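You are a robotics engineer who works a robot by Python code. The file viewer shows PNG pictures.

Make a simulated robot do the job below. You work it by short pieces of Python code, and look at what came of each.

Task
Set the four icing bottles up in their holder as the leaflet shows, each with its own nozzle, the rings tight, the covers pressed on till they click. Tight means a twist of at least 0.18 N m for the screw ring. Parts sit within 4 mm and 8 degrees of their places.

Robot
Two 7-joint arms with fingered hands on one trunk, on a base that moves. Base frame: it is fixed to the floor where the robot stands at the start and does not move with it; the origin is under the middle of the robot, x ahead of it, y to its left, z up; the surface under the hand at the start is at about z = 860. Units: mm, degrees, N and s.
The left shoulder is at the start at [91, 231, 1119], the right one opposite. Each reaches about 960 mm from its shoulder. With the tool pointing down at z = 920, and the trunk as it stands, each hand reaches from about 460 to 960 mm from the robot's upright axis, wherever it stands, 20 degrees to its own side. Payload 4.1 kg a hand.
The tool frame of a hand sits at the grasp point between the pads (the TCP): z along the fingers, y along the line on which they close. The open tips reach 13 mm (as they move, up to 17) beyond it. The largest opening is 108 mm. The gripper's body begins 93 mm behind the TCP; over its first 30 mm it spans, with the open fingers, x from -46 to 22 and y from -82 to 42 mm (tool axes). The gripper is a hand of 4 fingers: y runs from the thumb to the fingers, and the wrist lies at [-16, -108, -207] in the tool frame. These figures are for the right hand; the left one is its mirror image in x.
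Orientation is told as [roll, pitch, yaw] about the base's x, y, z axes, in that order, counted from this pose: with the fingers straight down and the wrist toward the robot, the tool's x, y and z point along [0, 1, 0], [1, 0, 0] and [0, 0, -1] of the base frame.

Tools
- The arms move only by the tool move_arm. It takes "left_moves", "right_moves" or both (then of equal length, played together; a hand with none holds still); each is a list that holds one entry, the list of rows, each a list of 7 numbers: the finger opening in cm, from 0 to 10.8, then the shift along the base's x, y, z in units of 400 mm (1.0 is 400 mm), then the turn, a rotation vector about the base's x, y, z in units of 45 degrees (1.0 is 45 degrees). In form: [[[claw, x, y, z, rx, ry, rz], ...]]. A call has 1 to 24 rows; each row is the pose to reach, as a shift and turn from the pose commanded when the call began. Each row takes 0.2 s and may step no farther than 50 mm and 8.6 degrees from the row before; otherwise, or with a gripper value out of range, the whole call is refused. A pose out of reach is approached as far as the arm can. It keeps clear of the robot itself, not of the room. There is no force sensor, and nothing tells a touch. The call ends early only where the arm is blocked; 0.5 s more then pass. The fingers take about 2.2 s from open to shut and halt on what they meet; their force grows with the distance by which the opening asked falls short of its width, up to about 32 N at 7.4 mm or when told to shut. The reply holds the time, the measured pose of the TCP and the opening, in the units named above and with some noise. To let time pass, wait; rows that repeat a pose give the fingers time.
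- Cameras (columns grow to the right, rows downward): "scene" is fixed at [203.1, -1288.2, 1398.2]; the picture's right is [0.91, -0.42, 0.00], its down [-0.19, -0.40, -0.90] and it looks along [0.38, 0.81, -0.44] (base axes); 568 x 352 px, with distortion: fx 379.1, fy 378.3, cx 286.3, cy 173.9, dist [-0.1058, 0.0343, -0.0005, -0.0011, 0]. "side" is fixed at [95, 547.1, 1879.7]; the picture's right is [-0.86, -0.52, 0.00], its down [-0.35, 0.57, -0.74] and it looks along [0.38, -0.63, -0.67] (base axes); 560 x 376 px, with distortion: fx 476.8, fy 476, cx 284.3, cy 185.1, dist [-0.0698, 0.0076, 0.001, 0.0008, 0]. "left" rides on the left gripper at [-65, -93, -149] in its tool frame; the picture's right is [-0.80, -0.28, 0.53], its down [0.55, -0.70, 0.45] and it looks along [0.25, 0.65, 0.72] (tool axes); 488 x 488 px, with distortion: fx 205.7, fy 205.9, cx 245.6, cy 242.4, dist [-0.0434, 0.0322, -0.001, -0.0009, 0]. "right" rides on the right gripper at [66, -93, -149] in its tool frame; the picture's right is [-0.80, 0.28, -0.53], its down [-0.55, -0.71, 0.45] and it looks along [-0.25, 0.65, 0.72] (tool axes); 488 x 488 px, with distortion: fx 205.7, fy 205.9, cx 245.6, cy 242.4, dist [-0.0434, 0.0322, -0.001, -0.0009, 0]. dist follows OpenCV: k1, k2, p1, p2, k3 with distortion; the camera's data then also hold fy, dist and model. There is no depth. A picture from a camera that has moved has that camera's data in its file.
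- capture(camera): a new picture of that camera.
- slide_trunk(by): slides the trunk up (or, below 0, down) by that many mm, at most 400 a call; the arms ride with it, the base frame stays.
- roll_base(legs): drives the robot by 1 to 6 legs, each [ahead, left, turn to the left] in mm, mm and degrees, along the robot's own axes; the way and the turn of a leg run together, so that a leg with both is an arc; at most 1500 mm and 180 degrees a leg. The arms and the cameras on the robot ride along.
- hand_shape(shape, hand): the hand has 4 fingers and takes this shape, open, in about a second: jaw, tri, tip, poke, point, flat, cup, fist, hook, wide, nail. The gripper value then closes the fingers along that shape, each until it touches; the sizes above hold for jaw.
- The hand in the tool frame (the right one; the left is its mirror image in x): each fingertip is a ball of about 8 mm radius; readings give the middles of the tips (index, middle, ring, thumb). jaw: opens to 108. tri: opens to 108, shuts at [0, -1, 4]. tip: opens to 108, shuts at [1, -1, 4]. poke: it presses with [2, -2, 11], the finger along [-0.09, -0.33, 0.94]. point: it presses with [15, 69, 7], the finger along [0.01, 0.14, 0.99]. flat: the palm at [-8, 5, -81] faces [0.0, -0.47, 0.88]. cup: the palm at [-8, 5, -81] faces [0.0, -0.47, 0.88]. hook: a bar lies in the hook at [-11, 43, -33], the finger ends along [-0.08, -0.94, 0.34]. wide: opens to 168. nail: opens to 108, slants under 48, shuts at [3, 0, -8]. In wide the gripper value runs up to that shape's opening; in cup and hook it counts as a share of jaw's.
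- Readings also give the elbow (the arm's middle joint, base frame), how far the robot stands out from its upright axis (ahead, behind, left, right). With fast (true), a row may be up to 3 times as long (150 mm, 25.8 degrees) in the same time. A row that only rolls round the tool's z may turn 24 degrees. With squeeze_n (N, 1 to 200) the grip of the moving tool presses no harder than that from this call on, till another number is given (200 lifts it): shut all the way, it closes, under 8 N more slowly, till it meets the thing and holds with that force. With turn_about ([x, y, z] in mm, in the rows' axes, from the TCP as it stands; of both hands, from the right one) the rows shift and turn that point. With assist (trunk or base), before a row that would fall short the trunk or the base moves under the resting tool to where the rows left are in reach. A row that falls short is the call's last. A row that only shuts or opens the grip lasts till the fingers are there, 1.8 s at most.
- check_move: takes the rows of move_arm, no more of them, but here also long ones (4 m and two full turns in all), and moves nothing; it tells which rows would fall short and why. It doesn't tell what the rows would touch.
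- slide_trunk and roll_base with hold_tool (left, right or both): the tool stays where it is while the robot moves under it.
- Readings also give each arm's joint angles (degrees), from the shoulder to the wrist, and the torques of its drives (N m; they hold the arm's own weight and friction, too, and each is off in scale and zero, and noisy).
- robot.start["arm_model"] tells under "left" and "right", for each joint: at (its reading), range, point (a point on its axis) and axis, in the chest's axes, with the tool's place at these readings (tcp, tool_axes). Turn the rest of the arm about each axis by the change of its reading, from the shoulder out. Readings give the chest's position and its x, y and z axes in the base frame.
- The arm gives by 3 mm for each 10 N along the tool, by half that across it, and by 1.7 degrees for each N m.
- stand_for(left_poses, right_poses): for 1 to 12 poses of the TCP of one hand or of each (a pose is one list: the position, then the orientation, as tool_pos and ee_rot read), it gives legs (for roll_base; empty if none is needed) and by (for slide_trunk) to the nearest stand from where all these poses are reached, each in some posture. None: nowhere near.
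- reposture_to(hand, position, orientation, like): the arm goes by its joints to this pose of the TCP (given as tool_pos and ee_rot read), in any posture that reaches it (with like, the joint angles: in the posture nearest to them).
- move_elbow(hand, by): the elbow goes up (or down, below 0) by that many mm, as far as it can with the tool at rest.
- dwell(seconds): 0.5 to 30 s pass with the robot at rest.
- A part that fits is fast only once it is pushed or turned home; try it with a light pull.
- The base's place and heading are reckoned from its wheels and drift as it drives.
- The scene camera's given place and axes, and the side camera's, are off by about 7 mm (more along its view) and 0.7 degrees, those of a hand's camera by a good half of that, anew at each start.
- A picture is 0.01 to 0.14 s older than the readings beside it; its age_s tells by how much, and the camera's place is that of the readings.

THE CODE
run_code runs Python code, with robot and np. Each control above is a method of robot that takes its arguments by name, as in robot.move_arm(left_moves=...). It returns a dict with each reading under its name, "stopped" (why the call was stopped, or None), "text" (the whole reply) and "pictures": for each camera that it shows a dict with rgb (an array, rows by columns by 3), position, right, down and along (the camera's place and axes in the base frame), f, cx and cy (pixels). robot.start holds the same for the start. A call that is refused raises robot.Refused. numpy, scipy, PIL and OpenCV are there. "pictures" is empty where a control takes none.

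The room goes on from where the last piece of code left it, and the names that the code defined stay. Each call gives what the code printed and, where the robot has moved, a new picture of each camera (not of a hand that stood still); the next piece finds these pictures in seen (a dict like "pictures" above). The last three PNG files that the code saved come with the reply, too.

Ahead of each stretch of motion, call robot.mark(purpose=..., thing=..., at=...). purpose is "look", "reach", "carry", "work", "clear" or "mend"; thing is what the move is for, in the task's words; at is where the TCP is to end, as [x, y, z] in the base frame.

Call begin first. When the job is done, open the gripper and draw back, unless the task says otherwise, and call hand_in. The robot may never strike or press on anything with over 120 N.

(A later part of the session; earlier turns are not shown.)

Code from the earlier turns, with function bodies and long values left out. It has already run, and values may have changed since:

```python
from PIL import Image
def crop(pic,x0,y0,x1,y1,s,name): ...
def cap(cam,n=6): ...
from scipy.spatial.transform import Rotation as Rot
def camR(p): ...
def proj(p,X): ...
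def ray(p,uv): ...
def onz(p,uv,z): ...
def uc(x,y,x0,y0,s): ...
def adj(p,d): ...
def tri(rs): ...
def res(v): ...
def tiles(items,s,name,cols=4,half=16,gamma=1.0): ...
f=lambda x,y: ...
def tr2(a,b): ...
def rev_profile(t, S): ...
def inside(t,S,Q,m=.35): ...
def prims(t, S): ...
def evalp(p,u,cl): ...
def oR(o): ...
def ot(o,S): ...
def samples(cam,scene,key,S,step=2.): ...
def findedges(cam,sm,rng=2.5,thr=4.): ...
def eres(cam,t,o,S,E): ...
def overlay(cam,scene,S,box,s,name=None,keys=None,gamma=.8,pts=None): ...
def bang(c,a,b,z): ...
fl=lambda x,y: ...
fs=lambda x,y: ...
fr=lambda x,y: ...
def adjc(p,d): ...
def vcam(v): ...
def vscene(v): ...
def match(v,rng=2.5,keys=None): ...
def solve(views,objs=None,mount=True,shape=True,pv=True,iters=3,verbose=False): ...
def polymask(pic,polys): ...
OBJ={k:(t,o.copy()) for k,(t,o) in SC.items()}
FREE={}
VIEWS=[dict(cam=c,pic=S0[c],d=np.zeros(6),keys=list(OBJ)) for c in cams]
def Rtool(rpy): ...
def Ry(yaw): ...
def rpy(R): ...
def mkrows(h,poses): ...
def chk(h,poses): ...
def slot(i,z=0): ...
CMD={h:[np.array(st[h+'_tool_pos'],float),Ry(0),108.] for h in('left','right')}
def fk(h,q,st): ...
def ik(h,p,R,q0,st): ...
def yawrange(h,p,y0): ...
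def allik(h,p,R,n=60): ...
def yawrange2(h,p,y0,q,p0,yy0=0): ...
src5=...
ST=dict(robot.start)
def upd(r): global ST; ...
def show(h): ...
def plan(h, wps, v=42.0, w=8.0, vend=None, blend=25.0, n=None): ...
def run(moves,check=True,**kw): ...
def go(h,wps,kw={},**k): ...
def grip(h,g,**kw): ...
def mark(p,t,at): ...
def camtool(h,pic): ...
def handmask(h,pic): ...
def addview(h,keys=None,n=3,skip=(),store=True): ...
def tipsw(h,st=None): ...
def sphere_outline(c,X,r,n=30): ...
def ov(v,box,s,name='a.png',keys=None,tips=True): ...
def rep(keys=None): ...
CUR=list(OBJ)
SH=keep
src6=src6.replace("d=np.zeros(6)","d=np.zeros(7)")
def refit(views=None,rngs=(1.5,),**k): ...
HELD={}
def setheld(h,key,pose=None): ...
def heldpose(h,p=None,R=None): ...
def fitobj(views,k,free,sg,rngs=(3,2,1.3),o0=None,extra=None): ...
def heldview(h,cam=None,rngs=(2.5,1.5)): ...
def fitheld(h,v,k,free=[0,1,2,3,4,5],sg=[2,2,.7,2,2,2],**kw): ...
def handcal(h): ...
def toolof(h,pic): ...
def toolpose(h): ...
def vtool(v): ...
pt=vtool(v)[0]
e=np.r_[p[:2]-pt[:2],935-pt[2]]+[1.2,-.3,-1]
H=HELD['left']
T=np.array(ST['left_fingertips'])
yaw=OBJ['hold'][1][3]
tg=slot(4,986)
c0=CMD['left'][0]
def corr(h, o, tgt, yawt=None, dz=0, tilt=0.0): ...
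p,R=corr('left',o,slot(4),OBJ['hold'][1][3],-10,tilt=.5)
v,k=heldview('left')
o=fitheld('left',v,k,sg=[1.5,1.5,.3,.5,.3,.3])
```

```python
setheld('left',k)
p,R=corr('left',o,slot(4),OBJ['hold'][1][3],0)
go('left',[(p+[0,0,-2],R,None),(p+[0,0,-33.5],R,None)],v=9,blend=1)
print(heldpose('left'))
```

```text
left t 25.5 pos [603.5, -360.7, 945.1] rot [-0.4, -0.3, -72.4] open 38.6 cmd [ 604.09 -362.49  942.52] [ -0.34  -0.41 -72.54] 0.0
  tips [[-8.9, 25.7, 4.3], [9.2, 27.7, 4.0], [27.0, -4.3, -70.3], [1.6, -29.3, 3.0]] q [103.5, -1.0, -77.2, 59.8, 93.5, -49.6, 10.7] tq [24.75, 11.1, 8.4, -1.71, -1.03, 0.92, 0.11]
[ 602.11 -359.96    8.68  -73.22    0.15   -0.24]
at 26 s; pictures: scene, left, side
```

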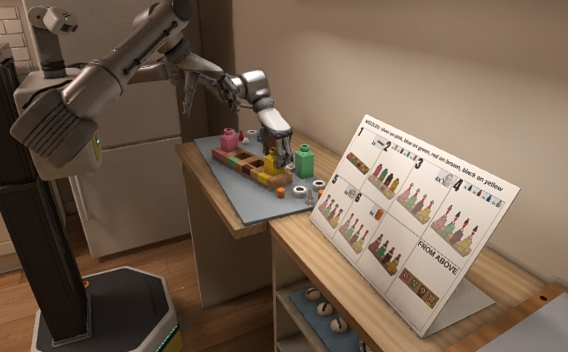

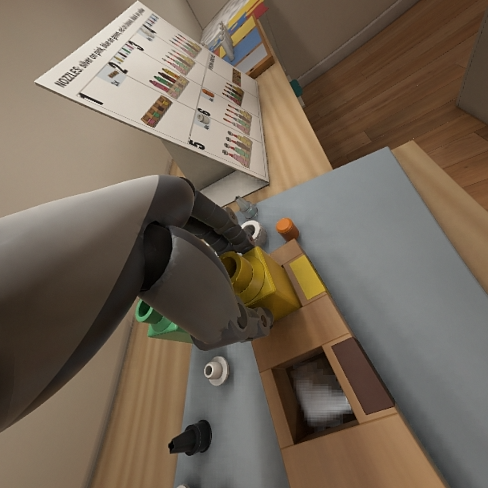

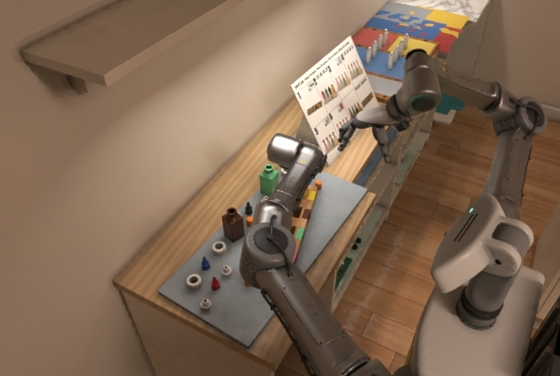

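```python
c0,R0,_=CMD['left']
run({'left':[(c0+[0,0,-.8],R0,0),(c0+[0,0,-.8],R0,58)]},check=False);show('left')
OBJ['Yellow']=('bot',np.r_[slot(4)[:2],8,OBJ['hold'][1][3],0,0]);CUR.append('Yellow');FREE['Yellow']=[0,1,2,3]
p=OBJ['ins1'][1]
mark('reach','white insert for the pink bottle',[p[0],p[1],935])
go('left',[([c0[0],c0[1],1022],None,None),([610,-100,1022],-40,50),([p[0],p[1]-10,1000],-15,38),([p[0]+1,p[1]-1,935],-15,36)],v=44,blend=25)
v=addview('left');sd=refit([v],(2.5,1.5));rep(['ins1']);print(v['d'])
print(vtool(v)[0]);ov(v,(200,120,488,400),4.5)
```

```text
left t 27.2 pos [603.1, -360.1, 943.2] rot [-0.4, -0.3, -72.4] open 57.4 cmd [ 604.09 -362.49  941.72] [ -0.34  -0.41 -72.54] 58
  tips [[-9.7, 35.8, 4.1], [8.7, 36.3, 4.4], [26.3, -7.0, -61.0], [3.8, -37.4, 2.5]] q [103.4, -1.1, -77.2, 59.8, 93.4, -49.6, 10.7] tq [24.15, 10.55, 7.81, -1.74, -0.85, 0.71, 0.05]
left t 31.2 pos [612.3, 80.9, 937.4] rot [-0.1, 0.2, -15.1] open 35.9 cmd [614.34  79.12 935.  ] [  0.   0. -15.] 36.0
  tips [[-8.2, 26.4, 3.1], [10.6, 25.4, 4.0], [27.4, -7.3, -60.3], [2.1, -25.8, 3.5]] q [94.6, 58.9, -91.5, 126.9, 56.0, -63.5, 85.2] tq [21.36, 5.38, 8.95, -1.86, -1.28, -0.04, 0.06]
med res [0.23 0.31 0.24 0.24 0.19 0.2  0.2  0.2  0.23 0.22 0.18 0.21 0.28]
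med res [0.23 0.32 0.24 0.24 0.19 0.2  0.2  0.2  0.23 0.22 0.18 0.21 0.24]
{'left': [-1.12, 3.13, 14.57, 0.08, 0.45, -0.26, -0.15], 'right': [1.41, -2.83, -1.13, -0.17, -0.14, -0.29, -0.0], 'scene': [0.89, -1.75, 1.36, 0.12, -0.15, -0.1, 0.27], 'side': [-0.39, -1.1, 1.19, 0.04, 0.35, -0.1, 0.02]}
{'z0': 871.2, 'bw': 21.2, 'bh': 76.0, 'bsr': 20.0, 'bsh': 85.0, 'bnr': 13.9, 'bir': 9.5, 'bH': 98.5, 'hL': 159.6, 'hW': 40.0, 'hH': 37.1, 'hp': 77.9, 'hh': 22.9, 'hy': 6.1, 'ipr': 8.4, 'ifz': 11.0, 'ift': 12.3, 'ifr': 13.5, 'isr': 8.3, 'iH': 25.9, 'ihr': 4.1, 'nfr': 12.1, 'nft': 2.0, 'nsr': 10.4, 'nsh': 16.8, 'ncr': 9.1, 'ntr': 2.9, 'nH': 40.0, 'rr': 18.3, 'rH': 20.1, 'rir': 11.0, 'cr': 10.3, 'cH': 25.9, 'itr': 6.5, 'ch': 23.5, 'ctr': 8.0}
ins1 [613.26  80.16   0.     0.     0.     0.  ]
[-0.15  0.31 -0.08 -0.01 -0.07 -0.    0.  ]
[611.18  81.26 939.01]
at 31 s; pictures: scene, left, side, a.png
```

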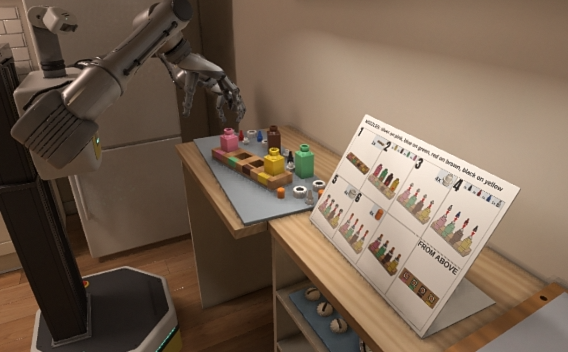

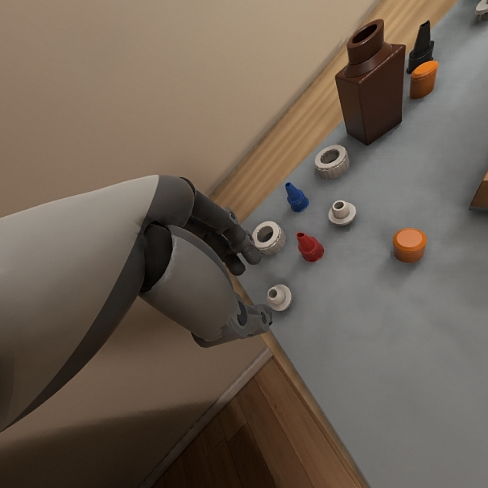

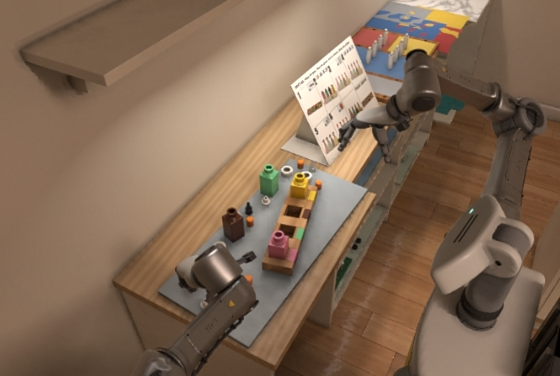

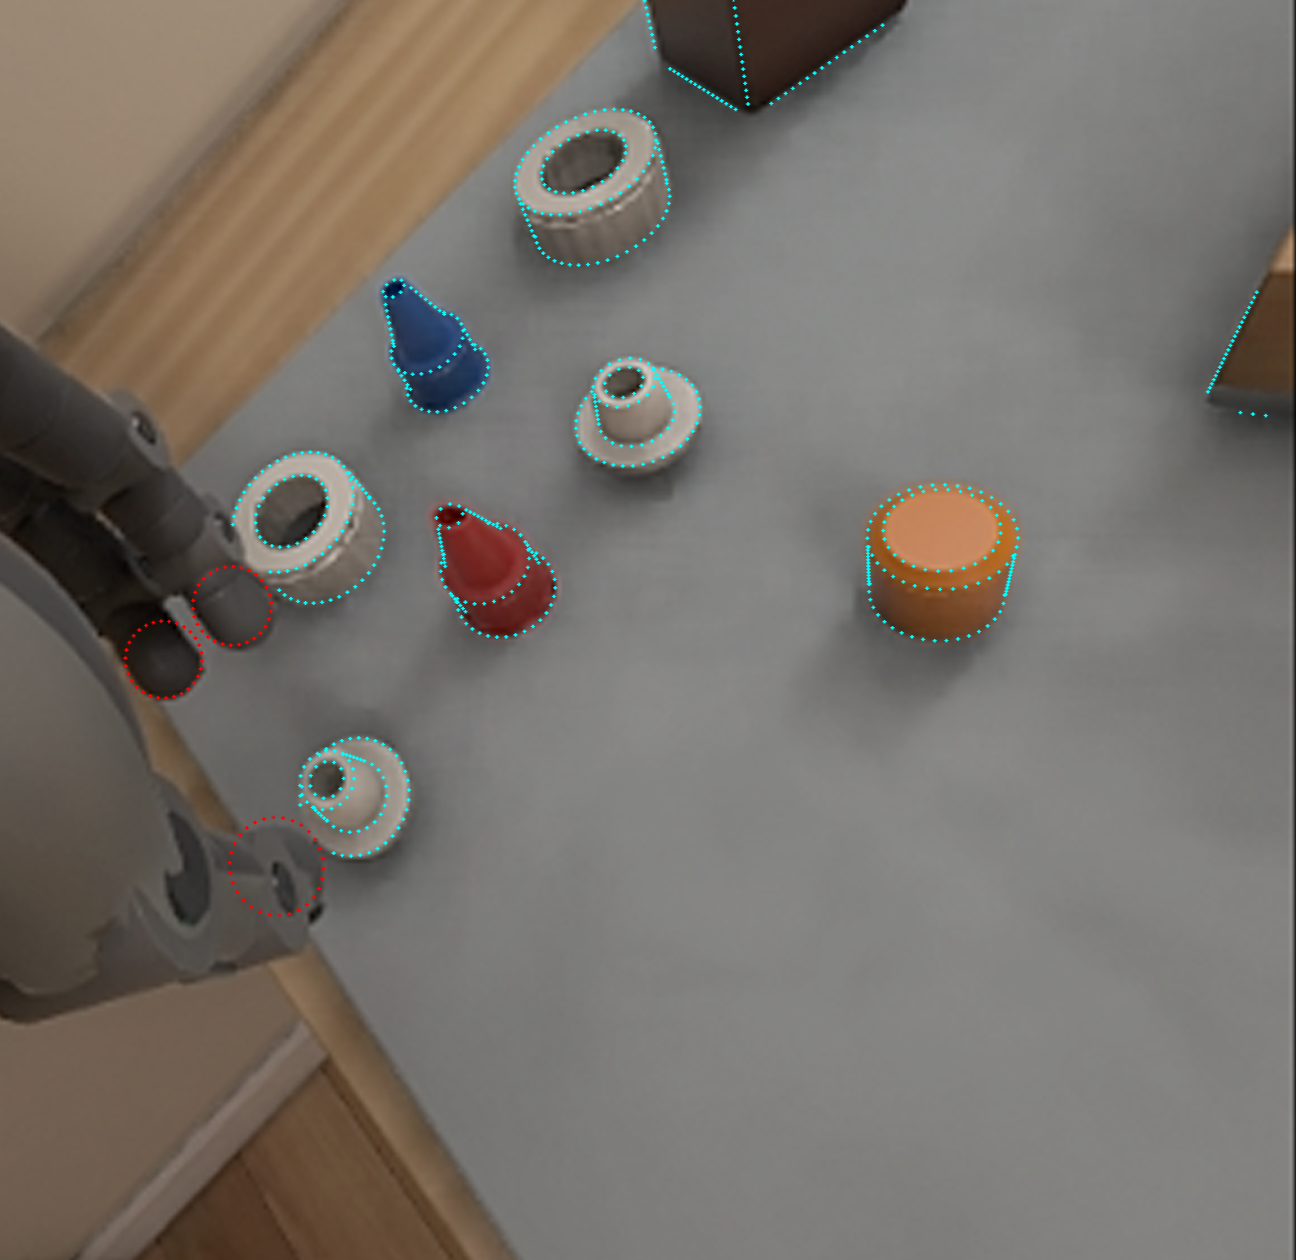

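```python
p=OBJ['green'][1];print(p)
mark('reach','green icing bottle',[p[0],p[1],935])
upd(robot.hand_shape(shape='tri',hand='right'))
tg=[560.,-355.,1120.]
q1,e=ik('right',np.array(tg),Ry(p[3]),[89,91,-62,119,87,-77,51],ST);print(q1,e)
try:
    r=upd(robot.reposture_to(hand='right',position=tg,orientation=[0,0,float(p[3])],like=[float(x) for x in q1]))
    CMD['right']=[np.array(tg),Ry(p[3]),108.];print(r['text'])
except robot.Refused as ex: print('refused',ex)
```

```text
[ 705.47 -352.3     0.      2.39    0.      0.  ]
[ 87.81  96.09 -61.06 126.57  88.27 -74.63  53.08] 0.01028746379785284
time: 37.0
left_tool_pos: [612.4, 80.7, 937.5]
left_ee_rot: [-0.1, 0.2, -15.1]
left_opening: 36.1
left_shape: tri
left_fingertips: [[-8.2, 26.4, 3.1], [10.6, 25.4, 4.0], [27.4, -7.3, -60.3], [2.1, -25.8, 3.5]]
left_joint angles: [95.6, 58.9, -92.4, 127.0, 56.3, -63.0, 85.5]
left_joint torques: [21.94, 5.64, 9.09, -1.74, -1.23, -0.01, 0.05]
left_elbow: [396.1, 446.7, 1210.9]
right_tool_pos: [559.3, -355.5, 1119.7]
right_ee_rot: [-0.1, 0.3, 2.4]
right_opening: 105.3
right_shape: tri
right_fingertips: [[10.1, 60.9, 3.9], [-9.8, 62.1, 3.7], [-27.0, -8.1, -59.9], [-6.4, -61.4, 1.5]]
right_joint angles: [85.8, 95.8, -57.3, 126.7, 88.8, -76.4, 53.1]
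right_joint torques: [14.29, 4.91, 9.48, -3.43, -1.29, 0.61, -0.04]
right_elbow: [193.6, -581.7, 1231.6]
trunk travel left (down, up): [-600.0, 340.0]
robot x, y, heading: [2.5, 3.5, 0.0]
stands out: [680.0, 289.0, 521.0, 662.0]
chest position: [3.8, -1.0, 1091.3]
chest axes: [[1.0, 0.0, -0.0037], [0.0, 1.0, 0.0009], [0.0037, -0.0009, 1.0]]
at 37 s; pictures: scene, right, side
```

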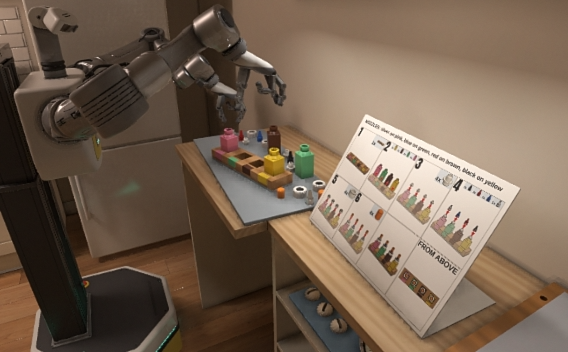

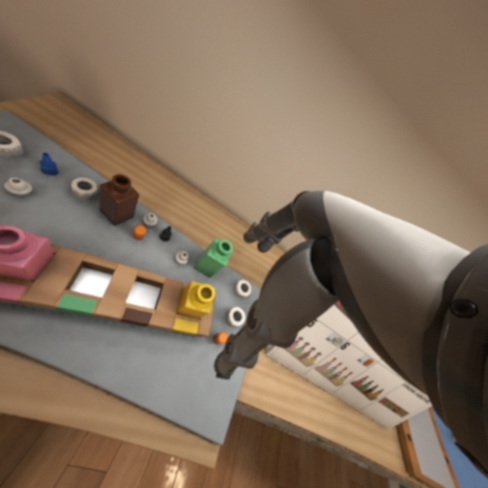

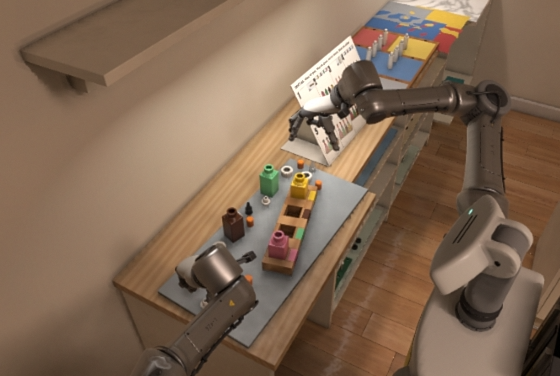

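```python
src6=src6.replace("if h=='right':poly[:,0]=487-poly[:,0]","if h=='right':poly=np.array([(487,240),(325,186),(295,192),(292,240),(262,280),(250,325),(262,352),(290,350),(335,305),(420,390),(487,470)],float)")
exec(src6.replace("def toolpose(h): return np.array(ST[h+'_tool_pos'],float),Rtool(ST[h+'_ee_rot'])",""))
v=addview('right');
sd=refit([v],(3,1.5));print(v['d']);handcal('right')
p=OBJ['green'][1]
go('right',[([p[0]-15,p[1],1030],p[3],72),([p[0],p[1],985],p[3],64)],v=42)
v=addview('right');sd=refit([v],(2.5,1.5));rep(['green','Yellow']);print(v['d']);handcal('right')
print(vtool(v)[0]);ov(v,(0,120,300,400),4.5)
```

```text
med res [0.23 0.31 0.24 0.24 0.19 0.2  0.2  0.2  0.23 0.21 0.18 0.21 0.24 0.43]
med res [0.23 0.31 0.24 0.24 0.19 0.2  0.2  0.2  0.23 0.21 0.18 0.21 0.24 0.31]
[-0.36 -0.75  0.43 -0.    0.04 -0.    0.  ]
right t 38.9 pos [705.3, -352.9, 985.0] rot [-0.2, 0.3, 2.4] open 62.0 cmd [ 705.29 -352.23  985.  ] [0.   0.   2.37] 64.0
  tips [[8.8, 39.2, 4.6], [-9.6, 39.4, 3.7], [-27.0, -8.1, -59.9], [-4.2, -37.3, 2.8]] q [75.2, 77.4, -66.3, 107.6, 70.3, -64.6, 50.7] tq [20.44, 8.82, 11.29, -1.06, -1.36, 0.76, 0.03]
med res [0.23 0.31 0.24 0.24 0.19 0.2  0.2  0.2  0.23 0.21 0.18 0.21 0.25 0.31 0.59]
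med res [0.23 0.31 0.24 0.24 0.19 0.2  0.2  0.2  0.23 0.21 0.18 0.2  0.25 0.32 0.31]
{'left': [-1.12, 3.1, 14.46, 0.08, 0.46, -0.25, -0.16], 'right': [0.77, -3.29, -0.28, -0.15, -0.09, -0.32, 0.02], 'scene': [0.7, -1.79, 2.09, 0.1, -0.15, -0.09, 0.28], 'side': [-0.06, -1.26, 2.69, 0.04, 0.36, -0.1, -0.03]}
{'z0': 871.5, 'bw': 21.2, 'bh': 76.0, 'bsr': 20.0, 'bsh': 85.0, 'bnr': 13.8, 'bir': 9.4, 'bH': 98.5, 'hL': 159.5, 'hW': 40.0, 'hH': 37.0, 'hp': 77.8, 'hh': 22.9, 'hy': 6.1, 'ipr': 8.4, 'ifz': 11.0, 'ift': 12.2, 'ifr': 13.5, 'isr': 8.3, 'iH': 25.8, 'ihr': 4.0, 'nfr': 12.1, 'nft': 2.0, 'nsr': 10.4, 'nsh': 16.8, 'ncr': 9.1, 'ntr': 2.9, 'nH': 39.9, 'rr': 18.3, 'rH': 20.1, 'rir': 10.9, 'cr': 10.3, 'cH': 25.8, 'itr': 6.5, 'ch': 23.4, 'ctr': 8.0}
green [ 705.34 -352.1     0.      2.46    0.      0.  ]
Yellow [ 600.52 -356.65   13.64  -76.32    0.      0.  ]
[-0.52  0.89  0.62  0.05  0.01 -0.05  0.  ]
[ 704.56 -351.98  984.02]
at 39 s; pictures: scene, right, side, a.png
```

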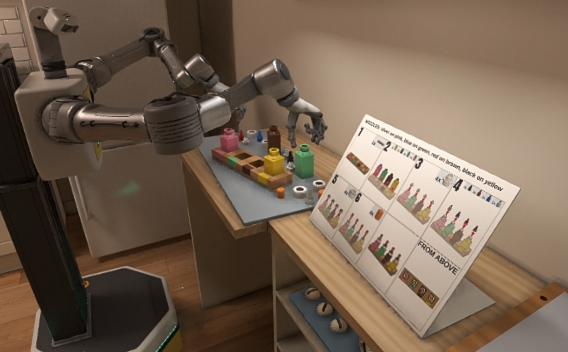

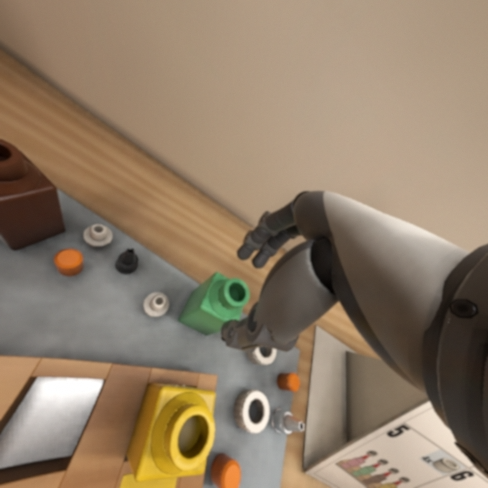

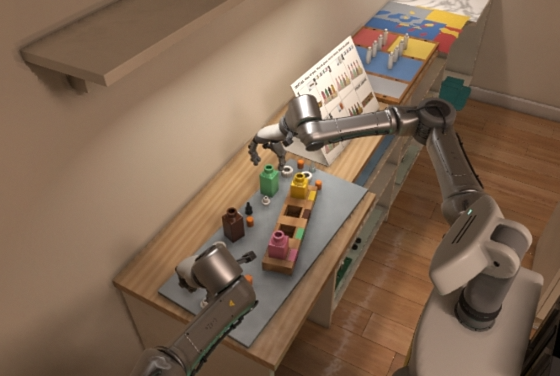

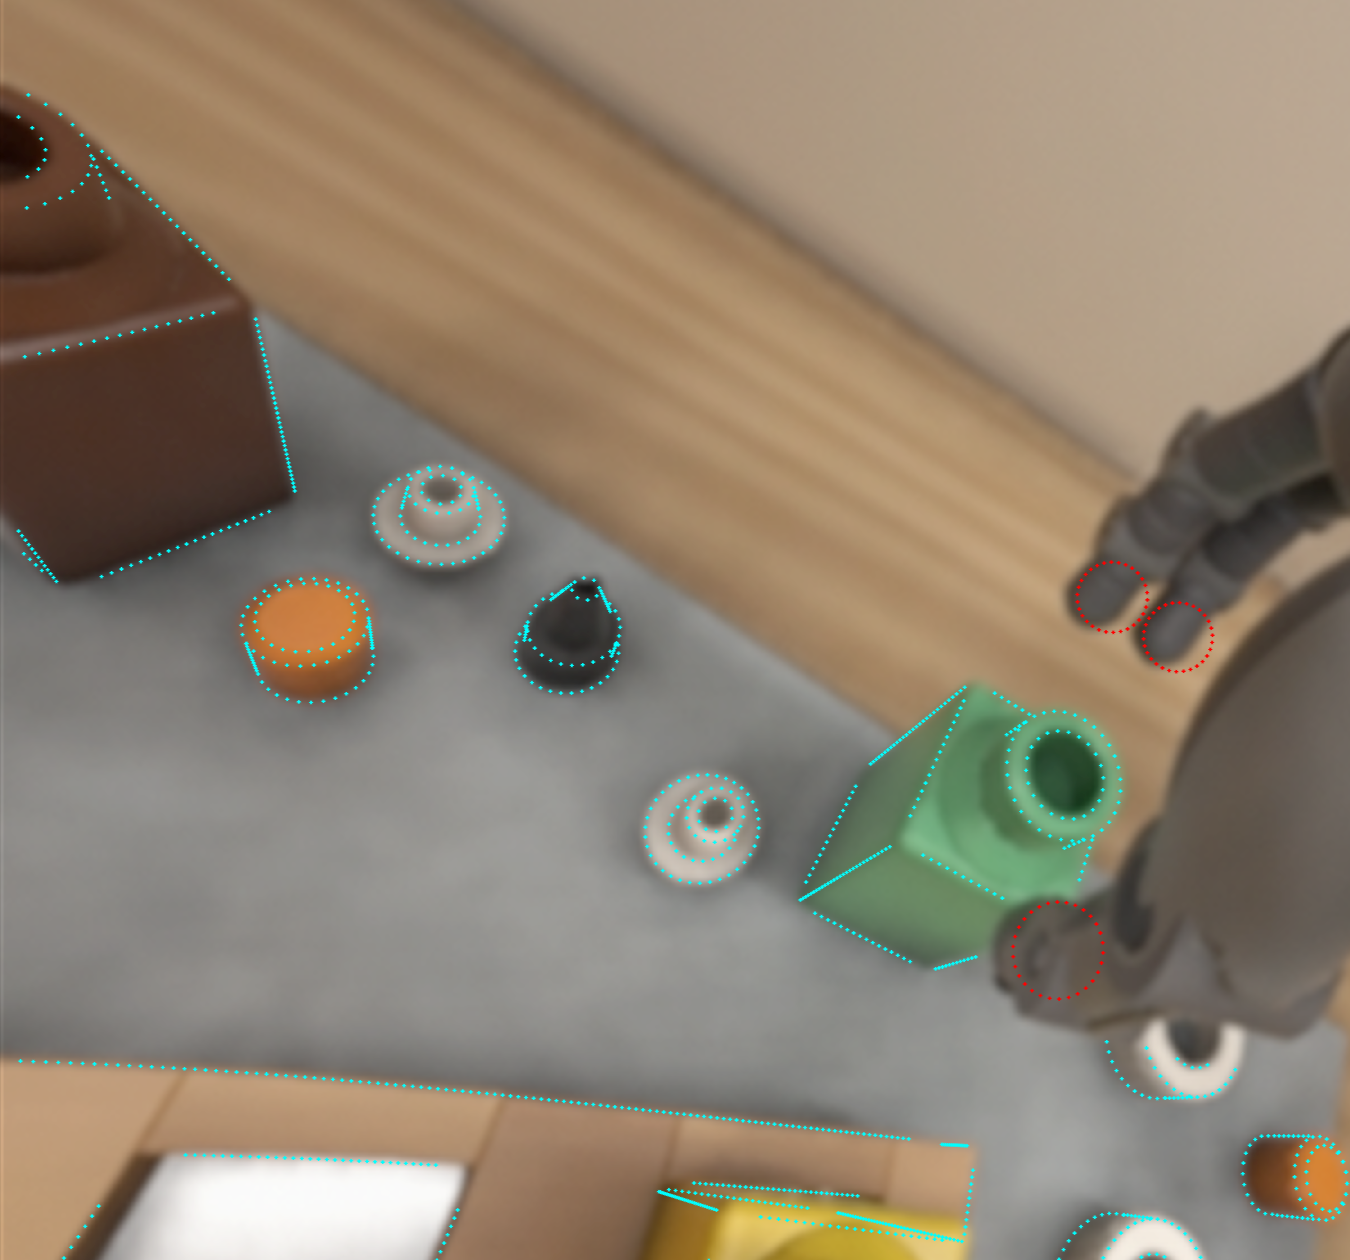

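```python
v['tips']=(np.array([toolof('right',v['pic'])[0]+toolof('right',v['pic'])[1]@t for t in np.array(v['st']['right_fingertips'])[:2]]),np.array([[1103,595],[1170,631]])/4.5+[0,120],.6)
vs=addview('scene',keys=['hold','Pink','Yellow','brown','green'],n=4);vd=addview('side',keys=['hold','Pink','Yellow','brown','green'],n=4)
OBJ['Yellow'][1][:]=np.r_[slot(4)[:2],8,OBJ['hold'][1][3],0,0]
sd=refit([v,VIEWS[-3],VIEWS[-4],vs,vd],(2,1.5));rep(['green','Yellow','Pink']);print(slot(4),slot(1));print(v['d'])
a=ov(v,(130,230,300,488),4,None);b=ov(vs,(215,120,320,200),6.47,None);b2=ov(vd,(250,160,355,240),6.47,None)
Image.fromarray(np.hstack([a[:1030,:679],np.vstack([b[:515,:679],b2[:515,:679]])])).save('a.png')
```

```text
med res [0.23 0.31 0.24 0.24 0.2  0.2  0.2  0.2  0.23 0.21 0.19 0.21 0.25 0.33 0.33 0.25 0.27]
med res [0.23 0.31 0.24 0.24 0.2  0.2  0.2  0.2  0.23 0.21 0.18 0.21 0.25 0.32 0.3  0.24 0.26]
{'left': [-1.2, 2.82, 14.03, 0.06, 0.46, -0.27, -0.17], 'right': [1.44, -2.89, -1.06, -0.19, -0.15, -0.36, 0.11], 'scene': [0.93, -2.17, 1.02, 0.11, -0.15, -0.1, 0.26], 'side': [0.2, -1.94, 4.51, 0.04, 0.36, -0.13, -0.3]}
{'z0': 872.0, 'bw': 21.2, 'bh': 76.0, 'bsr': 20.0, 'bsh': 85.0, 'bnr': 13.8, 'bir': 9.4, 'bH': 98.5, 'hL': 159.6, 'hW': 40.0, 'hH': 37.0, 'hp': 77.9, 'hh': 22.9, 'hy': 6.1, 'ipr': 8.4, 'ifz': 11.0, 'ift': 12.2, 'ifr': 13.5, 'isr': 8.3, 'iH': 25.8, 'ihr': 4.0, 'nfr': 12.1, 'nft': 2.0, 'nsr': 10.4, 'nsh': 16.8, 'ncr': 9.2, 'ntr': 2.9, 'nH': 39.9, 'rr': 18.3, 'rH': 20.1, 'rir': 10.9, 'cr': 10.3, 'cH': 25.8, 'itr': 6.6, 'ch': 23.4, 'ctr': 8.0}
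green [ 705.34 -352.55    0.      2.43    0.      0.  ]
Yellow [ 602.71 -358.44    8.26  -75.76    0.      0.  ]
Pink [ 535.87 -134.5     8.17   17.53    0.      0.  ]
[ 602.23 -358.99    0.  ] [ 535.9 -135.     0. ]
[-0.91  0.81  0.68  0.02 -0.03 -0.06  0.  ]
at 39 s; pictures: a.png
```

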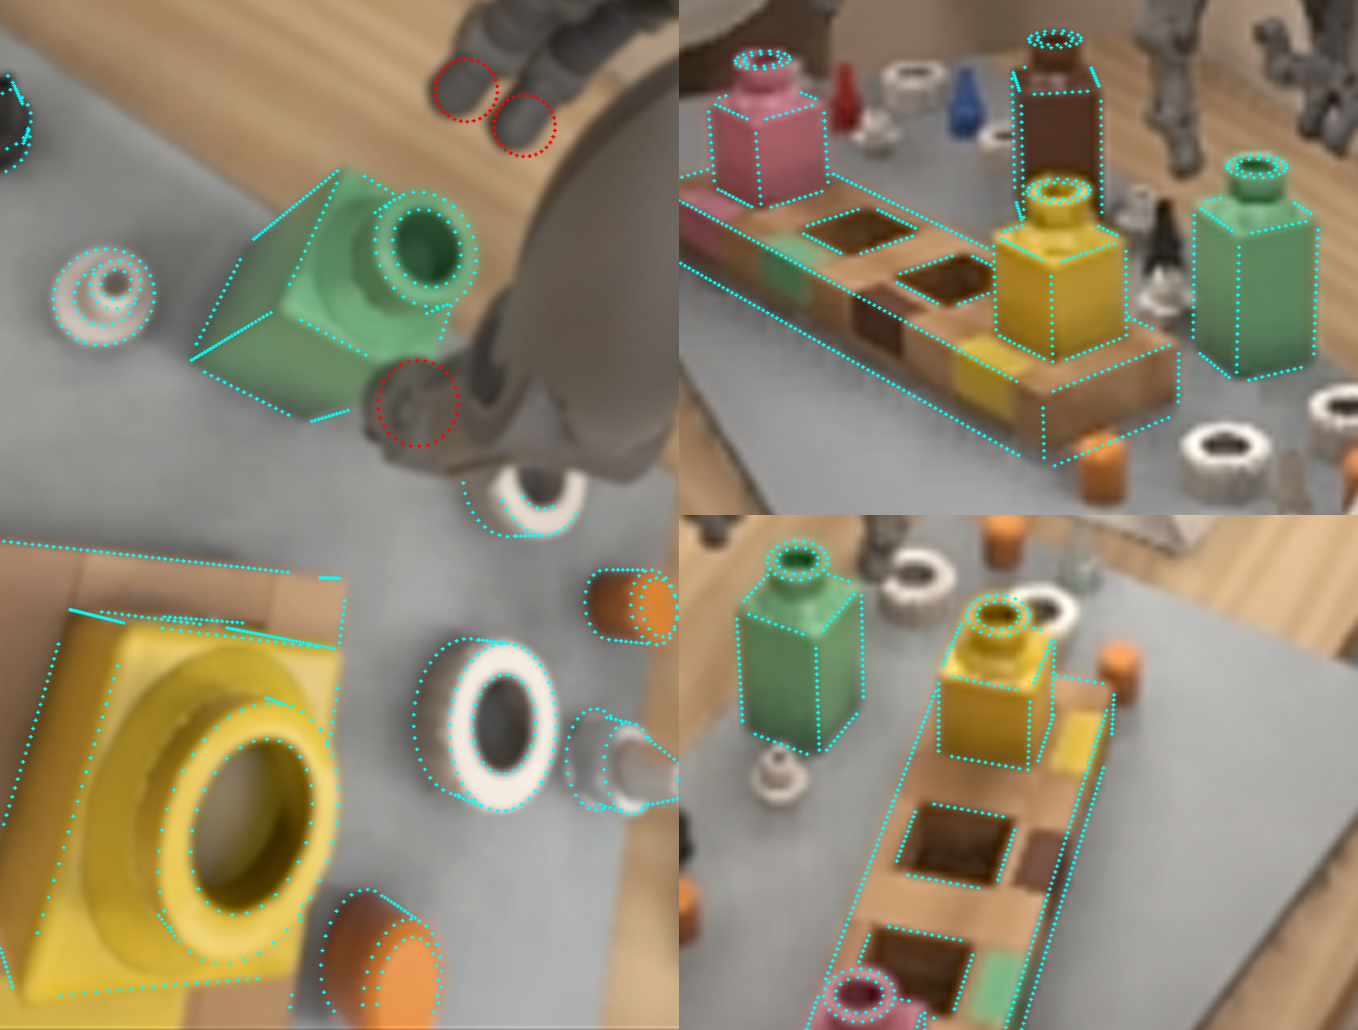

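```python
FREE['Pink']=FREE['Yellow']=[0,1,3];OBJ['Pink'][1][2]=OBJ['Yellow'][1][2]=8.
p=OBJ['green'][1];c0=CMD['right'][0];pt=vtool(v)[0]
e=np.r_[p[:2]-pt[:2],936-pt[2]]
go('right',[(c0+e,p[3],62)],v=22)
grip('right',0,squeeze_n=12)
setheld('right','green');H=HELD['right'];print(H['p']);T=np.array(ST['right_fingertips']);H['p'][1]=(T[:2,1].mean()+T[3,1])/2
CUR.remove('green')
yaw=OBJ['hold'][1][3]+90;tg=slot(2,987)
mark('carry','green icing bottle',slot(2,944))
c0=CMD['right'][0]
go('right',[([c0[0]-2,c0[1],1015],None,None),([668,-290,1030],8,None),([tg[0]+8,tg[1]-8,1020],yaw,None),(tg,yaw,None)],v=42,blend=22)
v,k=heldview('right');print(v['d']);vs=addview('scene',keys=CUR+[k],store=False)
v['skip'].discard(k);o=fitobj([v,vs],k,[0,1,2,3,4,5],[2,2,.7,2,2,2]);v['skip'].add(k);v['E'].pop(k);print(slot(2),yaw)
ov(v,(0,120,300,400),4.5)
```

```text
right t 40.1 pos [704.8, -353.0, 936.8] rot [-0.2, 0.3, 2.4] open 62.3 cmd [ 705.99 -353.1   937.1 ] [0.   0.   2.43] 62.0
  tips [[9.6, 39.4, 3.1], [-9.6, 39.4, 3.7], [-27.0, -8.1, -59.9], [-4.3, -39.3, 3.1]] q [71.4, 76.8, -69.0, 108.2, 65.3, -60.0, 53.3] tq [20.51, 9.36, 11.18, -0.76, -1.36, 0.74, 0.03]
right t 41.8 pos [704.6, -353.0, 936.9] rot [-0.1, 0.3, 2.4] open 38.4 cmd [ 705.99 -353.1   937.1 ] [0.   0.   2.43] 0
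  tips [[8.7, 25.8, 5.3], [-8.8, 25.7, 3.6], [-27.1, -8.6, -65.0], [-2.7, -29.2, 2.8]] q [71.4, 76.8, -69.0, 108.2, 65.3, -60.0, 53.4] tq [21.28, 9.35, 11.43, -0.99, -1.31, 0.74, 0.0]
[ 2.14 -0.4  66.26]
right t 44.1 pos [556.7, -211.7, 986.9] rot [0.1, 0.1, 16.3] open 37.9 cmd [ 558.01 -209.66  987.  ] [ 0.   0.  16.5] 0.0
  tips [[8.7, 26.0, 3.8], [-8.8, 25.7, 3.6], [-27.3, -4.0, -71.5], [-2.7, -29.2, 2.8]] q [75.0, 79.7, -63.2, 138.9, 66.2, -69.9, 66.5] tq [17.88, 7.31, 10.53, -1.67, -1.53, 0.69, -0.04]
[-1.11  0.52  0.79 -0.05  0.05 -0.04  0.  ]
fit held6 [ 556.63 -212.04   49.56   16.84   -0.33   -0.19] sd [0.27 0.24 0.38 0.55 0.28 0.24] n [107, 82] med [0.25, 0.26]
[ 558.01 -209.66    0.  ] 16.495704816028095
at 44 s; pictures: scene, right, side, a.png
```

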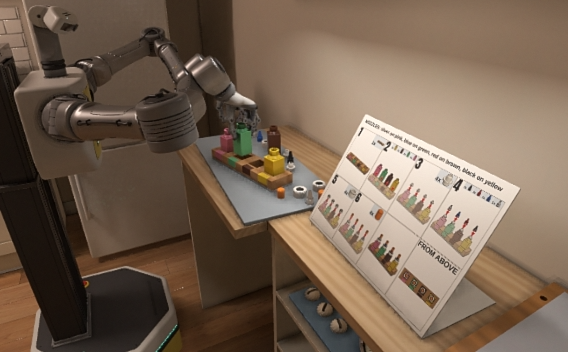

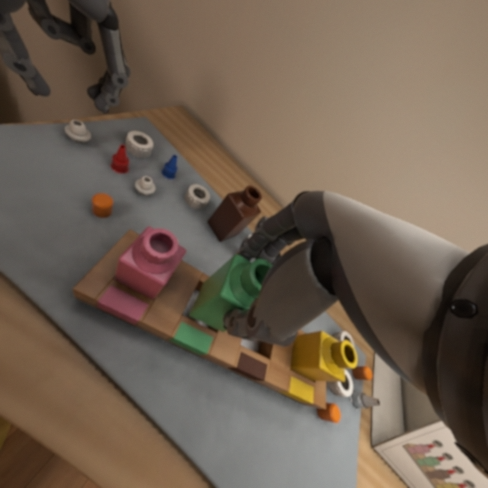

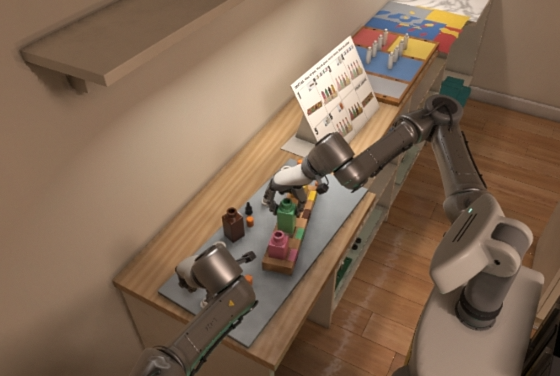

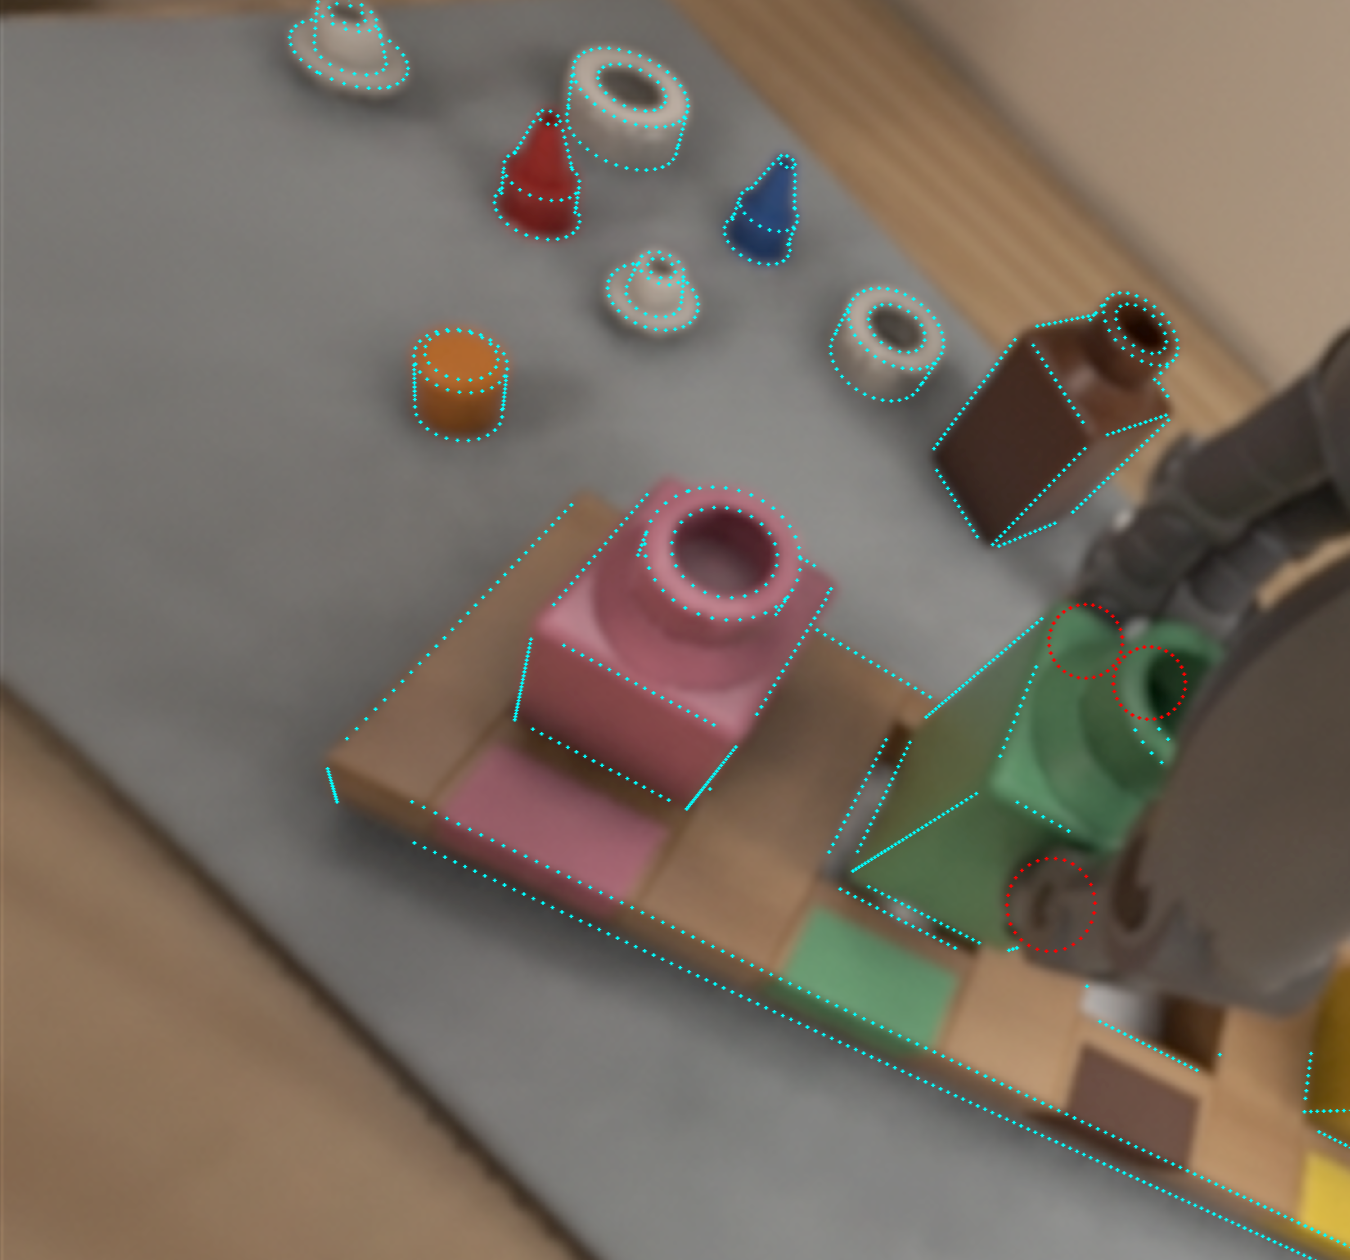

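```python
def measure(h,cams=('scene',),sg=[1.5,1.5,.4,.7,.5,.5],free=[0,1,2,3,4,5],**kw):
    v,k=heldview(h);vv=[v]+[addview(c,keys=CUR+[k],store=False) for c in cams]
    v['skip'].discard(k);o=fitobj(vv,k,free,sg,**kw);v['skip'].add(k);v['E'].pop(k,None)
    nm=HELD[h]['name'];setheld(h,k);HELD[h]['name']=nm
    return v,k,o,vv
setheld('right',k)
p,R=corr('right',o,slot(2),yaw,-8.5,tilt=.5)
go('right',[(p,R,None)],n=3)
v,k,o,vv=measure('right',('scene','side'));e=slot(2)[:2]-o[:2];print(e)
if abs(e).max()<1.6:
    p,R=corr('right',o,slot(2),yaw,0)
    go('right',[(p+[0,0,-2],R,None),(p+[0,0,8-o[2]-.5],R,None)],v=9,blend=1)
    print(heldpose('right'))
```

```text
right t 45.2 pos [559.9, -207.9, 979.8] rot [0.1, 0.2, 16.3] open 38.5 cmd [ 559.5  -207.49  978.5 ] [ 0.19  0.05 16.15] 0.0
  tips [[8.7, 26.0, 3.8], [-10.3, 25.8, 4.2], [-27.3, -4.0, -71.5], [-2.7, -29.2, 2.8]] q [75.3, 79.0, -65.0, 138.7, 64.7, -69.4, 67.4] tq [17.96, 7.42, 10.42, -1.31, -1.63, 0.61, 0.03]
fit held7 [ 558.14 -207.67   41.35   16.23   -0.26    0.12] sd [0.25 0.24 0.29 0.36 0.26 0.21] n [117, 82, 88] med [0.3, 0.37, 0.34]
[-0.13 -1.99]
at 45 s; pictures: scene, right, side
```

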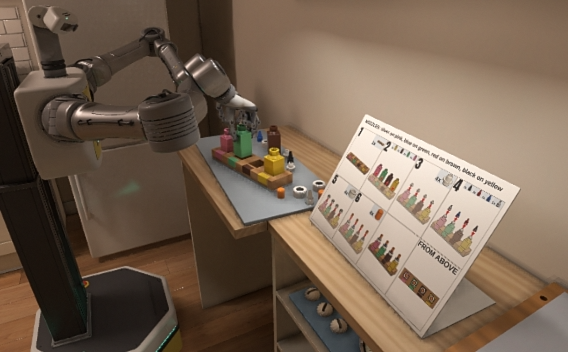

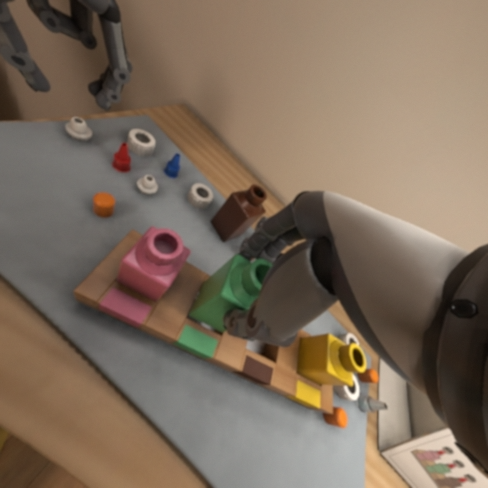

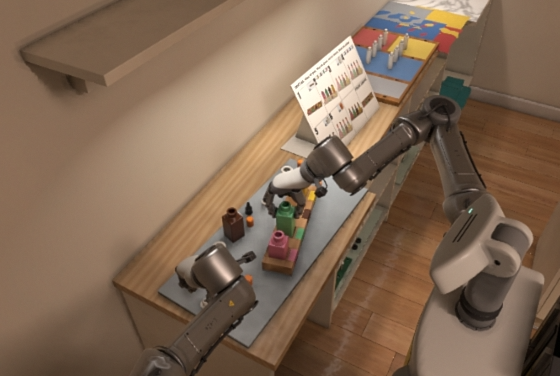

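```python
p,R=corr('right',o,slot(2),yaw,0)
ro=[(p+[0,0,-1],R,0),(p+[0,0,-2.5],R,0)]+[(p+[0,0,z],R,0) for z in (-6,-12,-20,-27,-31.5,8-o[2]-.3)]
run({'right':ro});show('right');print(heldpose('right'))
```

```text
right t 47.3 pos [559.3, -208.9, 944.6] rot [0.1, 0.2, 16.3] open 38.5 cmd [ 559.37 -209.47  944.85] [ 0.19  0.05 16.42] 0
  tips [[9.4, 25.8, 3.9], [-10.3, 25.8, 4.2], [-27.3, -4.0, -71.5], [-2.7, -29.2, 2.8]] q [70.9, 77.9, -66.6, 139.0, 58.5, -68.0, 68.7] tq [17.92, 7.7, 10.3, -0.38, -1.52, 0.63, 0.04]
[ 559.16 -208.67    8.37   16.17   -0.25    0.1 ]
at 47 s; pictures: scene, right, side
```

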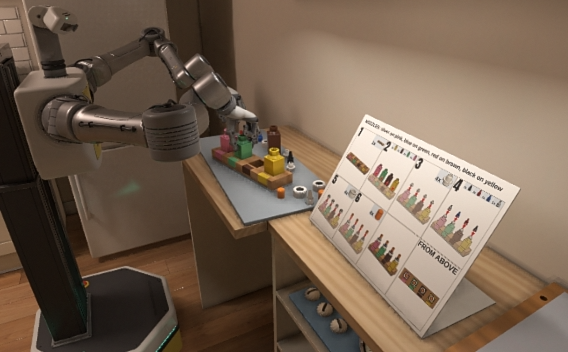

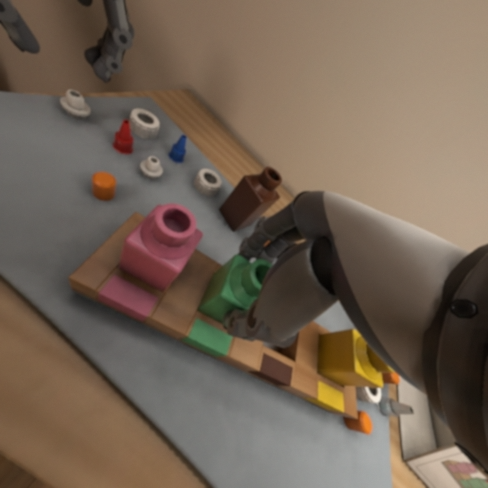

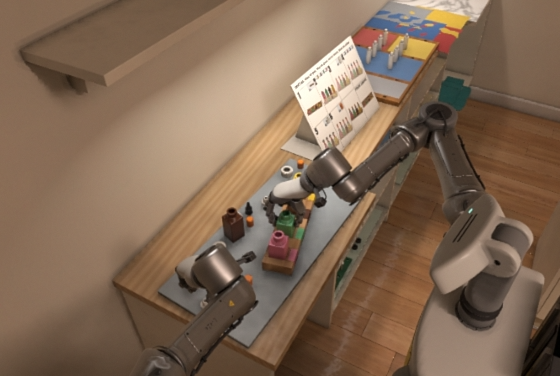

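```python
src5b=src5[src5.index('def plan'):src5.index('def run')].replace("N=n or int(np.ceil(T+(1.5 if T>2 else .5)))","N=n or int(np.ceil(T+(2.2 if T>2 else .9)))").replace("if N>=4: sp[0]=.55;sp[-1]=.35;sp[-2]=.75","if N>=5: sp[0]=.55;sp[-1]=.06;sp[-2]=.4;sp[-3]=.8\n    elif N>=2: sp[-1]=.25")
exec(src5b)
grip('right',59)
OBJ['Green']=('bot',np.r_[slot(2)[:2],8,OBJ['hold'][1][3]+90,0,0]);CUR.append('Green');FREE['Green']=[0,1,3]
p=OBJ['brown'][1];c0=CMD['right'][0]
mark('reach','brown icing bottle',[p[0],p[1],936])
go('right',[([c0[0],c0[1],1018],None,None),([p[0]-10,p[1]-5,1018],p[3],64),([p[0]+.5,p[1],975],p[3],62)],v=42,blend=20)
v=addview('right');sd=refit([v],(2.5,1.5));print(OBJ['brown'],OBJ['Green'],v['d']);handcal('right')
pt=vtool(v)[0];print(pt)
```

```text
right t 49.0 pos [559.2, -208.8, 945.1] rot [0.1, 0.2, 16.3] open 58.7 cmd [ 559.37 -209.47  944.85] [ 0.19  0.05 16.42] 59
  tips [[10.4, 36.5, 4.1], [-9.7, 36.2, 4.4], [-26.7, -7.2, -60.2], [-3.9, -38.8, 2.3]] q [71.0, 77.9, -66.6, 139.0, 58.6, -68.0, 68.7] tq [17.17, 7.37, 9.61, -0.63, -1.37, 0.47, -0.02]
right t 51.9 pos [692.9, -147.8, 975.1] rot [-0.1, 0.2, -15.8] open 63.0 cmd [ 692.85 -147.69  975.  ] [  0.     0.   -16.02] 62.0
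  tips [[9.4, 39.3, 3.5], [-10.0, 38.5, 4.0], [-26.7, -7.2, -60.2], [-4.5, -38.7, 2.6]] q [84.8, 53.7, -72.9, 112.2, 58.6, -89.4, 92.5] tq [23.81, 6.95, 10.98, -0.66, -1.53, 0.26, -0.02]
med res [0.23 0.3  0.25 0.24 0.2  0.2  0.2  0.2  0.23 0.22 0.19 0.22 0.25 0.31 0.29 0.25 0.26 0.31 0.34 0.43]
med res [0.23 0.3  0.25 0.24 0.2  0.2  0.2  0.2  0.23 0.21 0.19 0.22 0.26 0.31 0.29 0.25 0.26 0.3  0.33 0.32]
('bot', array([ 692.13, -147.76,    0.  ,  -16.01,    0.  ,    0.  ])) ('bot', array([ 557.52, -209.07,    8.  ,   14.65,    0.  ,    0.  ])) [-0.8   0.52  0.17  0.01 -0.07  0.01  0.  ]
[ 692.23 -148.22  974.28]
at 52 s; pictures: scene, right, side
```

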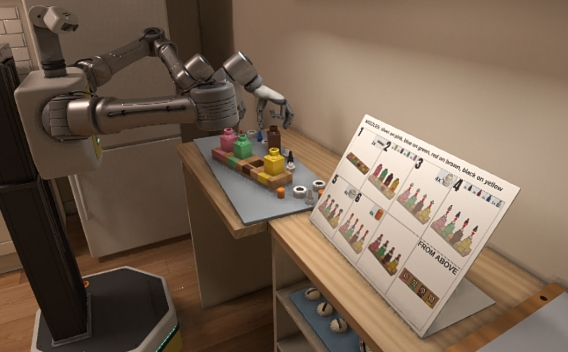

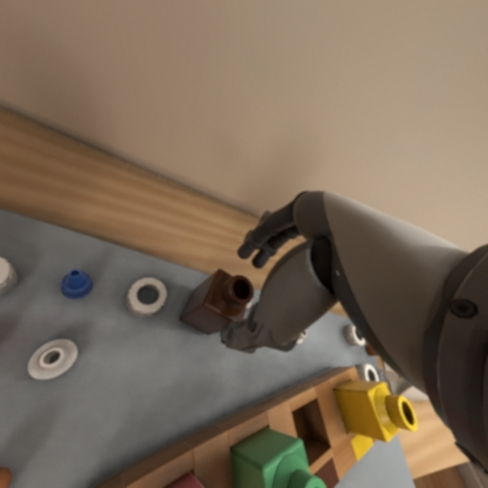

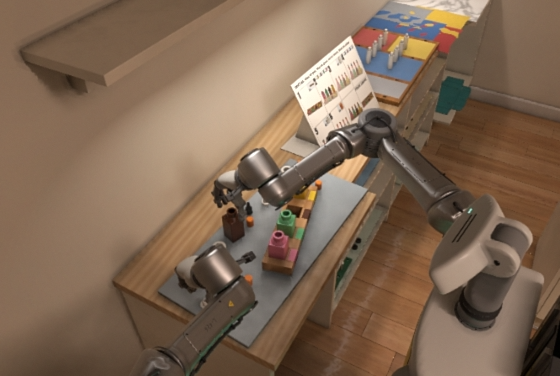

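```python
p=OBJ['brown'][1];c0=CMD['right'][0]
e=np.r_[p[:2]-pt[:2],936-pt[2]]+[.8,0,0]
go('right',[(c0+e,p[3],62)],v=24)
grip('right',0,squeeze_n=12)
setheld('right','brown');H=HELD['right'];print(H['p']);T=np.array(ST['right_fingertips']);H['p'][1]=(T[:2,1].mean()+T[3,1])/2
CUR.remove('brown')
yaw=OBJ['hold'][1][3]+90;tg=slot(3,985)+[1,.3,0]
mark('carry','brown icing bottle',slot(3,944))
c0=CMD['right'][0]
go('right',[([c0[0],c0[1],1015],None,None),([645,-258,1030],8,None),([tg[0]+4,tg[1]+1,1018],yaw,None),(tg,yaw,None)],v=42,blend=20)
v,k,o,vv=measure('right',('scene','side'),sg=[2,2,.6,2,1.5,1.5]);print(slot(3),yaw)
ov(v,(130,200,330,400),5)
```

```text
right t 53.0 pos [693.6, -146.2, 936.1] rot [-0.1, 0.2, -15.8] open 63.0 cmd [ 693.55 -147.23  936.72] [  0.     0.   -16.01] 62.0
  tips [[9.4, 39.3, 3.5], [-10.0, 38.5, 4.0], [-26.7, -7.2, -60.2], [-4.5, -38.7, 2.6]] q [81.3, 52.6, -74.5, 112.3, 54.4, -87.8, 94.0] tq [24.07, 6.91, 10.6, -0.33, -1.6, 0.06, 0.01]
right t 54.7 pos [693.6, -146.3, 936.0] rot [-0.1, 0.2, -15.8] open 37.9 cmd [ 693.55 -147.23  936.72] [  0.     0.   -16.01] 0
  tips [[9.7, 25.8, 5.0], [-8.8, 26.3, 3.7], [-26.7, -6.9, -64.9], [-2.8, -29.1, 3.0]] q [81.3, 52.6, -74.5, 112.4, 54.3, -87.8, 94.1] tq [24.47, 7.14, 10.86, -0.29, -1.56, 0.24, 0.03]
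[-0.93  0.47 64.01]
right t 57.9 pos [580.7, -285.0, 985.1] rot [0.1, 0.2, 16.4] open 38.8 cmd [ 580.97 -283.94  985.  ] [ 0.    0.   16.48] 0.0
  tips [[9.0, 26.6, 4.2], [-9.8, 26.0, 3.8], [-27.8, -4.9, -71.3], [-2.8, -29.1, 3.0]] q [72.7, 87.7, -63.9, 132.7, 71.5, -61.4, 53.8] tq [17.55, 7.43, 11.16, -2.02, -1.42, 0.75, -0.05]
fit held8 [ 579.23 -285.8    48.6    15.08   -0.04    0.31] sd [0.26 0.22 0.35 0.6  0.32 0.28] n [84, 74, 90] med [0.2, 0.36, 0.38]
[ 579.97 -284.24    0.  ] 16.483706751934392
at 58 s; pictures: scene, right, side, a.png
```

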